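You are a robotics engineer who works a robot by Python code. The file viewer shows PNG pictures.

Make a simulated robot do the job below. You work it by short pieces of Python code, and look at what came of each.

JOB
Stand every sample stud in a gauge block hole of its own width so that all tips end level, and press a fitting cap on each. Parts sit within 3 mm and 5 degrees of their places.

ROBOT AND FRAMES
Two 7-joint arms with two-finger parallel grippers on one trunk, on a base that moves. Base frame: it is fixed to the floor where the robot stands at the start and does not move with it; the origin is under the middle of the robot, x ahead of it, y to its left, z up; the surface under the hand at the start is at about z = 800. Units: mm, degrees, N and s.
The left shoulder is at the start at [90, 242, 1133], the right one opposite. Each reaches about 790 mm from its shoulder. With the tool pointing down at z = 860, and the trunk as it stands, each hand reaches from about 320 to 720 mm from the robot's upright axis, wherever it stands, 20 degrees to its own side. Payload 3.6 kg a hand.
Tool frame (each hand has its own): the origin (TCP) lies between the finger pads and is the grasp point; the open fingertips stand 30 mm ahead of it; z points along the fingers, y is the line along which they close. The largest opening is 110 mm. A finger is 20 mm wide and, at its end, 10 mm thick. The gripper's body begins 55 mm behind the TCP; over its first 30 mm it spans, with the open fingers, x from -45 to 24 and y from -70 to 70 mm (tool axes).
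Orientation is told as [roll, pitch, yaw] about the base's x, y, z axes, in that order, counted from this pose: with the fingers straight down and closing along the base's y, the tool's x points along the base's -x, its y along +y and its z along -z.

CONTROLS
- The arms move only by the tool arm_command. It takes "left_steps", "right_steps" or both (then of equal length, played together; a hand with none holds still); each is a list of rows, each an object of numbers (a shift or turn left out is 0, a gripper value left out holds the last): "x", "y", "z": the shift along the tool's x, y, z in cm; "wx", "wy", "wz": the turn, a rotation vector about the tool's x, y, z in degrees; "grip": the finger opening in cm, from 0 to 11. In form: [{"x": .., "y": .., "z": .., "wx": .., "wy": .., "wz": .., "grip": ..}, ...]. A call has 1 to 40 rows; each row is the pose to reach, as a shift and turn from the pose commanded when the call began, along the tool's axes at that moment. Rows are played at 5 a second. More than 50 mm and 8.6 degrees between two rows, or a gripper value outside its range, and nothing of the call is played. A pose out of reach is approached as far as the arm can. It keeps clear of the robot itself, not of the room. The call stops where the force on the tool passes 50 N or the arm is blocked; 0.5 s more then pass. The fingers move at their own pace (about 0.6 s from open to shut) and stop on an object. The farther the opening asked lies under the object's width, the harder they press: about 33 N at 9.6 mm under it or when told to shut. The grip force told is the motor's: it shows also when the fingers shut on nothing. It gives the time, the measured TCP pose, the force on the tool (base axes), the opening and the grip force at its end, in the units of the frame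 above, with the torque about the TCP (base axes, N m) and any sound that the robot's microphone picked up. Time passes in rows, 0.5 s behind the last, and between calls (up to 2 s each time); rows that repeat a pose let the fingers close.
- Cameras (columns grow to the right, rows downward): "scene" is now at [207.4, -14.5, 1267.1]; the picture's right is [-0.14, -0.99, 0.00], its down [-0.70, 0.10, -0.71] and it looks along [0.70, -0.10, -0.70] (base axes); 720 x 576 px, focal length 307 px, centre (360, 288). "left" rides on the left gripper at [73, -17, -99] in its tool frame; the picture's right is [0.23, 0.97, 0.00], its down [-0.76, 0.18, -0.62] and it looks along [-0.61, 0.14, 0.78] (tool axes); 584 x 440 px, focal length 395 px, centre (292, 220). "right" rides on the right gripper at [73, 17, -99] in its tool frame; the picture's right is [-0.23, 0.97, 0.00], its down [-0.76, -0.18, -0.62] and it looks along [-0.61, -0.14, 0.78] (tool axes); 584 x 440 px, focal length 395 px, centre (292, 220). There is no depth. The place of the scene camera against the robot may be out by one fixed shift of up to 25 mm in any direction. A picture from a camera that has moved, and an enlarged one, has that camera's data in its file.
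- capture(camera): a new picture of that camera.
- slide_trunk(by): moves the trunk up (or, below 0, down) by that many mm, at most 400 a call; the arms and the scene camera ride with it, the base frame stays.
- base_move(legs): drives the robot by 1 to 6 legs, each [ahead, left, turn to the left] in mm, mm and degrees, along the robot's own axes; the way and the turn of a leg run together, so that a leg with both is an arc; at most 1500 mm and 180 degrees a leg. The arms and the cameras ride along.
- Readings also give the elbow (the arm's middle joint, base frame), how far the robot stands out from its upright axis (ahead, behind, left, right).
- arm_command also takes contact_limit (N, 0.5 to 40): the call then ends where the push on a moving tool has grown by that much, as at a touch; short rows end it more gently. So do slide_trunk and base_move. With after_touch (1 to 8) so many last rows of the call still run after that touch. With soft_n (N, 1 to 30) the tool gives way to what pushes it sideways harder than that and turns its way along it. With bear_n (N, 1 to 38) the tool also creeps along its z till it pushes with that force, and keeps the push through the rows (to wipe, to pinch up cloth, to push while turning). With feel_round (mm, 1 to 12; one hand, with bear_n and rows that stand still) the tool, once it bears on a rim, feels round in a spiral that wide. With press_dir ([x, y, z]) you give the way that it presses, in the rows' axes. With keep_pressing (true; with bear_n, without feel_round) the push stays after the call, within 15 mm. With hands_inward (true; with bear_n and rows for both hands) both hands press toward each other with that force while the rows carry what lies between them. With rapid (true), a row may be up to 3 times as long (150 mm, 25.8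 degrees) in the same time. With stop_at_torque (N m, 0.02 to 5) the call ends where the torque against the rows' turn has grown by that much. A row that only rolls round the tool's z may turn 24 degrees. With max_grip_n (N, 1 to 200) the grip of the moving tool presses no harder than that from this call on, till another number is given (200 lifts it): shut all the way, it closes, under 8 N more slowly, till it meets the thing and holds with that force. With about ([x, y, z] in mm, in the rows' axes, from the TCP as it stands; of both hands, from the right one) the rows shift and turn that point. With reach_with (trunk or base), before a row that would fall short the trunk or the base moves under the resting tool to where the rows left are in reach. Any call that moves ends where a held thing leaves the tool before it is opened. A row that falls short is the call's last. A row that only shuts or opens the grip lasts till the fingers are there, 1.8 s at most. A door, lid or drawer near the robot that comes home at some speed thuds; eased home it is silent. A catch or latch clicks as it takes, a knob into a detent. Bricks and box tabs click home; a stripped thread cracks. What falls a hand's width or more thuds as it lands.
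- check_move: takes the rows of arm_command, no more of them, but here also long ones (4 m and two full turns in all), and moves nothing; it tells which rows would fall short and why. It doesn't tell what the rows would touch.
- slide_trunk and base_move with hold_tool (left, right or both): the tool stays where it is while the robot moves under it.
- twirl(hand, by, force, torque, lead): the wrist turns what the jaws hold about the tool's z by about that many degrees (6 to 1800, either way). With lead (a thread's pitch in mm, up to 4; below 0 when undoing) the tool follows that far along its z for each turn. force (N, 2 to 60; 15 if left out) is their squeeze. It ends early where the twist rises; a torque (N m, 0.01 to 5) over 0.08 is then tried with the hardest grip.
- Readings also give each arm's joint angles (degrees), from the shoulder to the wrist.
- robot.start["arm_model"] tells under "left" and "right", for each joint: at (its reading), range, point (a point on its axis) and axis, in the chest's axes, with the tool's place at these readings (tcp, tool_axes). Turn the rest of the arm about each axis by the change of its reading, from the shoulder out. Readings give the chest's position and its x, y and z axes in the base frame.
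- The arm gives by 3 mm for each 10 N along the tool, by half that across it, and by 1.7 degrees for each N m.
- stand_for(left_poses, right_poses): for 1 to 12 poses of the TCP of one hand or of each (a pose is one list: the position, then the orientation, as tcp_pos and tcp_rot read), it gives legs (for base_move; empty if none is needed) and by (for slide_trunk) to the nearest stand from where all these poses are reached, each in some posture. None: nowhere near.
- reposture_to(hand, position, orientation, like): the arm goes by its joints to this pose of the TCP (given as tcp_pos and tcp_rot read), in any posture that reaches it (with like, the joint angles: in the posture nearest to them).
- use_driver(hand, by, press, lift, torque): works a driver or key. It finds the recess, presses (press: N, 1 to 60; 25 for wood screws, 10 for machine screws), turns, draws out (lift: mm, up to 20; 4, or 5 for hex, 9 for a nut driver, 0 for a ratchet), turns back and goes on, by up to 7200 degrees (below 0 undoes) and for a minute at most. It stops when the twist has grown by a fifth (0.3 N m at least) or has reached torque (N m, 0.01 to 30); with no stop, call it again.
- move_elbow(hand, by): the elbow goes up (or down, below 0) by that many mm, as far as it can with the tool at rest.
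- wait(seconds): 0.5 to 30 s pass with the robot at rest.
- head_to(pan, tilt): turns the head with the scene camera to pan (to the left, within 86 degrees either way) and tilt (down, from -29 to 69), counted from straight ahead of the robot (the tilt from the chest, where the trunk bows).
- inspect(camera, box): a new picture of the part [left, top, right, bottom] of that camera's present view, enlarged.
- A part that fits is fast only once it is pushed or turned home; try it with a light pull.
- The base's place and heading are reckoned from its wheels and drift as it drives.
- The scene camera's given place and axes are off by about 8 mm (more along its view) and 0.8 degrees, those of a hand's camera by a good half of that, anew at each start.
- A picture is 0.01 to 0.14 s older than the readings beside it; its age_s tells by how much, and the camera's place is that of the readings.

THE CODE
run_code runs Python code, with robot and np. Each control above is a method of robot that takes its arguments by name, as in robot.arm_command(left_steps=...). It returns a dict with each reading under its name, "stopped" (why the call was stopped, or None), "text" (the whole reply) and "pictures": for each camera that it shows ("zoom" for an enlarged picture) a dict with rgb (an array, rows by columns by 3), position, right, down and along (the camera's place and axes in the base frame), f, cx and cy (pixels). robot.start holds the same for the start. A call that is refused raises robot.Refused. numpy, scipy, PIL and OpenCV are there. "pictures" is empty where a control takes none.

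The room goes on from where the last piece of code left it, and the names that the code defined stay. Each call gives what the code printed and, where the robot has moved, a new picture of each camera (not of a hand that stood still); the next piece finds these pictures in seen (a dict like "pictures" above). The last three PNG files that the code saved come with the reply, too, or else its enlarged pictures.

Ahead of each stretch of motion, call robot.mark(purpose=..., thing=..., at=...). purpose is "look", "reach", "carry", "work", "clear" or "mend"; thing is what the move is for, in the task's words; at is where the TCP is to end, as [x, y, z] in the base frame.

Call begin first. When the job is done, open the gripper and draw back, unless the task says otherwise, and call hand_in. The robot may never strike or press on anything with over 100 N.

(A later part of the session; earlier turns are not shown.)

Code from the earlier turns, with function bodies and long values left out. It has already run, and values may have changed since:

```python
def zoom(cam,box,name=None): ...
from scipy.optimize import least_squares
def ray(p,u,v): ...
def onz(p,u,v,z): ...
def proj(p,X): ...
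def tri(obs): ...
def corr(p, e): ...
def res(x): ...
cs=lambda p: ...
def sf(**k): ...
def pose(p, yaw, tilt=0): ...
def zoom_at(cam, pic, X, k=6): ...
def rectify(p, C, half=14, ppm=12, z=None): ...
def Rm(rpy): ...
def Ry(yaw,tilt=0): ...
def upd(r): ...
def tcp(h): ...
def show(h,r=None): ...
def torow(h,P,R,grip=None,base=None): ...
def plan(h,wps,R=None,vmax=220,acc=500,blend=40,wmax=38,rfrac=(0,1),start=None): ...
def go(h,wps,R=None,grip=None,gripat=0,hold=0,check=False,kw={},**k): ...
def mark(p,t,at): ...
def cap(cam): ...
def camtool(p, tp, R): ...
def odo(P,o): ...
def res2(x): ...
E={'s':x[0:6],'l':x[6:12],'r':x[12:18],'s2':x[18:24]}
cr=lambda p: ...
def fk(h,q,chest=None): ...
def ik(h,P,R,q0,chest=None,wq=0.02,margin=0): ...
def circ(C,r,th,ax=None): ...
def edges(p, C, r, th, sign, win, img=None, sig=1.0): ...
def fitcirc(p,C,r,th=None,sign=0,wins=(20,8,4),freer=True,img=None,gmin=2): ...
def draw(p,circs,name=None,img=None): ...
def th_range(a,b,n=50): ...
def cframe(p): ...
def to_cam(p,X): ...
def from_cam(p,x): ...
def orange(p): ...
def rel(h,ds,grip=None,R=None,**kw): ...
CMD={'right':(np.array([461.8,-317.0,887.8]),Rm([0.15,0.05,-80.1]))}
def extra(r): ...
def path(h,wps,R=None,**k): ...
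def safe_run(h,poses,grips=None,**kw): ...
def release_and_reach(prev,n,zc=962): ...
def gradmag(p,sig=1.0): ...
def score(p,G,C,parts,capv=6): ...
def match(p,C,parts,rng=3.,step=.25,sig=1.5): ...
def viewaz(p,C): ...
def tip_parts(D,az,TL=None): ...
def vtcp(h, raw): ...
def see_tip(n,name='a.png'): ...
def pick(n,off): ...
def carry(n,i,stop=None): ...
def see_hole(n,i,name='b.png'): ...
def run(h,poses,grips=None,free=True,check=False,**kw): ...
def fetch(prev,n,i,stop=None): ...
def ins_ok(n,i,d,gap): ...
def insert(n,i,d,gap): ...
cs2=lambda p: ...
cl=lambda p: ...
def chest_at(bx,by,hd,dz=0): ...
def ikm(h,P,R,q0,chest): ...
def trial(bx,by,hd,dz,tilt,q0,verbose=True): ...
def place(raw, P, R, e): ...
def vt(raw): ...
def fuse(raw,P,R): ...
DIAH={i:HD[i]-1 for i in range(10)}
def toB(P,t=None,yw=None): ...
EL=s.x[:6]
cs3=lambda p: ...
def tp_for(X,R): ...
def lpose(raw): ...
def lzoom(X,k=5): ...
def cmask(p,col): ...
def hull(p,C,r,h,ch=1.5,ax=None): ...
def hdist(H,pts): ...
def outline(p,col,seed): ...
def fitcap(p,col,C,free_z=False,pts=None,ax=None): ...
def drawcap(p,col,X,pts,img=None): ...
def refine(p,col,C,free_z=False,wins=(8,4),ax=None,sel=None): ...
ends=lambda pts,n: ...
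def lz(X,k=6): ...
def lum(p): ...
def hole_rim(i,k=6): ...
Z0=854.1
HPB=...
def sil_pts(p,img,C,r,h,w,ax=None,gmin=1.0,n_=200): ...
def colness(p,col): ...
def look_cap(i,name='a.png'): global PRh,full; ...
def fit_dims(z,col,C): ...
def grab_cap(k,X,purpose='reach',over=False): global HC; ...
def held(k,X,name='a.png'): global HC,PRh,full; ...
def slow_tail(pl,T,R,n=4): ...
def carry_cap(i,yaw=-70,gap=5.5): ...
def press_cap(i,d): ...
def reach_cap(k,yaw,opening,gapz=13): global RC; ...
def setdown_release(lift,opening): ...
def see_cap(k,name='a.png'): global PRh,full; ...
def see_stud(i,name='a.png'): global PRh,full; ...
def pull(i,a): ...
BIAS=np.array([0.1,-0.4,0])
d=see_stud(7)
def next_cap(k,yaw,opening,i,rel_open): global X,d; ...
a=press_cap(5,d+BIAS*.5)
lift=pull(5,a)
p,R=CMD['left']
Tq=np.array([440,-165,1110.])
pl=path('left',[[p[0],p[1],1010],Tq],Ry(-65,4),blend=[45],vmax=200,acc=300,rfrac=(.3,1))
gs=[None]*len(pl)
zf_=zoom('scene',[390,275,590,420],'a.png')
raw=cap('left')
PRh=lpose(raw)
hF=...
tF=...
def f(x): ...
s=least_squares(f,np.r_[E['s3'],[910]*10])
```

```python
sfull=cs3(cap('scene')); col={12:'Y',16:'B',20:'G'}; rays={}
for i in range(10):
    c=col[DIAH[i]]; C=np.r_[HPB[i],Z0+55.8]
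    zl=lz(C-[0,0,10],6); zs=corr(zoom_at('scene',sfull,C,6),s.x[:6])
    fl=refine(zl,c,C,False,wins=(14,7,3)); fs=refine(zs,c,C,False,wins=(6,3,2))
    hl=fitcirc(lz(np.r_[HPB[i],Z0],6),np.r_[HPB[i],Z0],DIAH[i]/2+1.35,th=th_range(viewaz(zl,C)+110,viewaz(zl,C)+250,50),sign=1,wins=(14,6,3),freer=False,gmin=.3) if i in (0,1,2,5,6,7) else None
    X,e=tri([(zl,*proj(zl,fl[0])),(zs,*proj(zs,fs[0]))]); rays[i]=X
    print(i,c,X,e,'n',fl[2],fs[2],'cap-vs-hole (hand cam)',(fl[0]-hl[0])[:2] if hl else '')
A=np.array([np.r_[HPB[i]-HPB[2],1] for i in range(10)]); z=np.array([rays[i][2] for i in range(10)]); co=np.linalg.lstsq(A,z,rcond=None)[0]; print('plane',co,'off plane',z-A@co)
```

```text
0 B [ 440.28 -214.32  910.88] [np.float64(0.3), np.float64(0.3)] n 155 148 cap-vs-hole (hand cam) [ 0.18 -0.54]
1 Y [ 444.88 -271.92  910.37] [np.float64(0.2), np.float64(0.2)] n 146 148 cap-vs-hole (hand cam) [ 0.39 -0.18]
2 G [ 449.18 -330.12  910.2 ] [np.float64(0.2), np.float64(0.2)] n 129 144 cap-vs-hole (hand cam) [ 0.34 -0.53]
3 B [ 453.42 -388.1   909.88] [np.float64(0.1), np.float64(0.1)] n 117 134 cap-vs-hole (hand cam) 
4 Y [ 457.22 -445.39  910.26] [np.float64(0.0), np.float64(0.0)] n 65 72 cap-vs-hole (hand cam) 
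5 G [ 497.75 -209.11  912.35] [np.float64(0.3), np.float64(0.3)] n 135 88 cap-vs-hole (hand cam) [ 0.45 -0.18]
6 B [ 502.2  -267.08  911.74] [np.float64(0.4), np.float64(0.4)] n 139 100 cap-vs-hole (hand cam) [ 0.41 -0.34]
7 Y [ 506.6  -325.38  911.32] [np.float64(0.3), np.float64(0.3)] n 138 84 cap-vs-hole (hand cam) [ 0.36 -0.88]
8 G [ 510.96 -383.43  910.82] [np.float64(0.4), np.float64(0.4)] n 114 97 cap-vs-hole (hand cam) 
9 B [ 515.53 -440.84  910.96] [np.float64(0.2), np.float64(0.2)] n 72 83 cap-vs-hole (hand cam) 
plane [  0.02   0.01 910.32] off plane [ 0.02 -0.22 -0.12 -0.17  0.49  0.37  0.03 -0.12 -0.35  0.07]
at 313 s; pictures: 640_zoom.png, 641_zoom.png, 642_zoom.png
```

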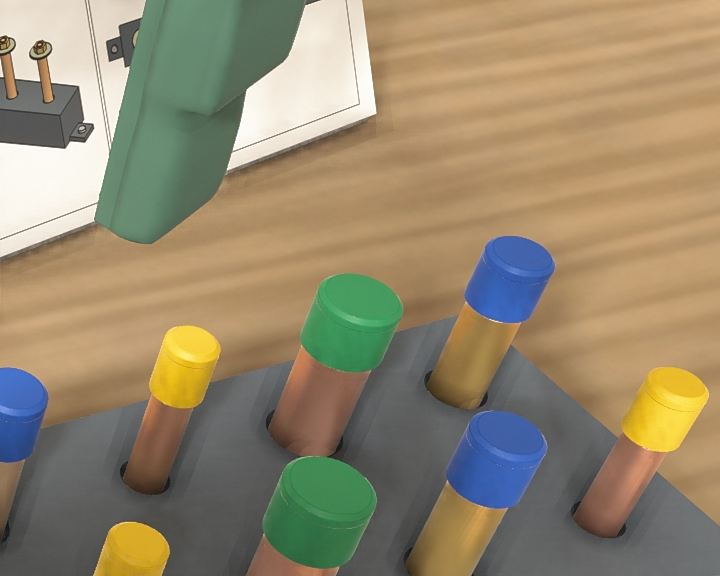

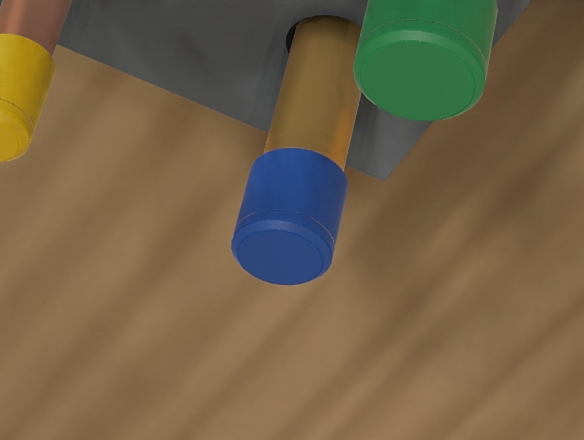

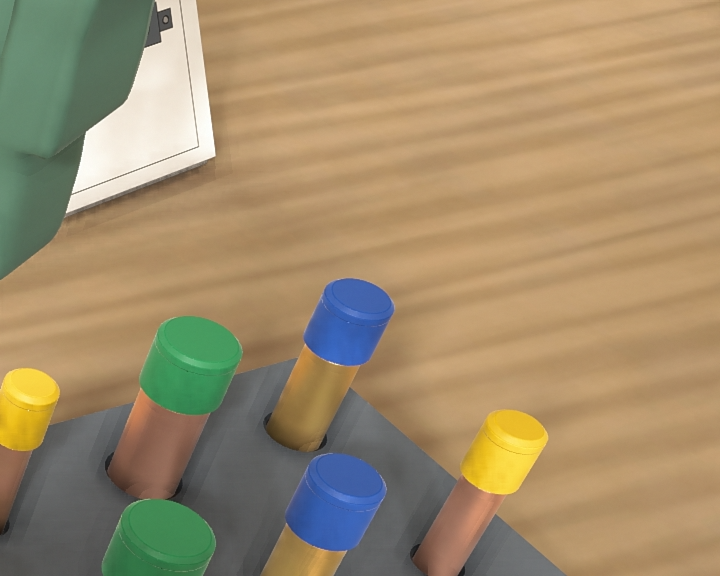

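Request:
hand_in()

```text
Handed in.
```

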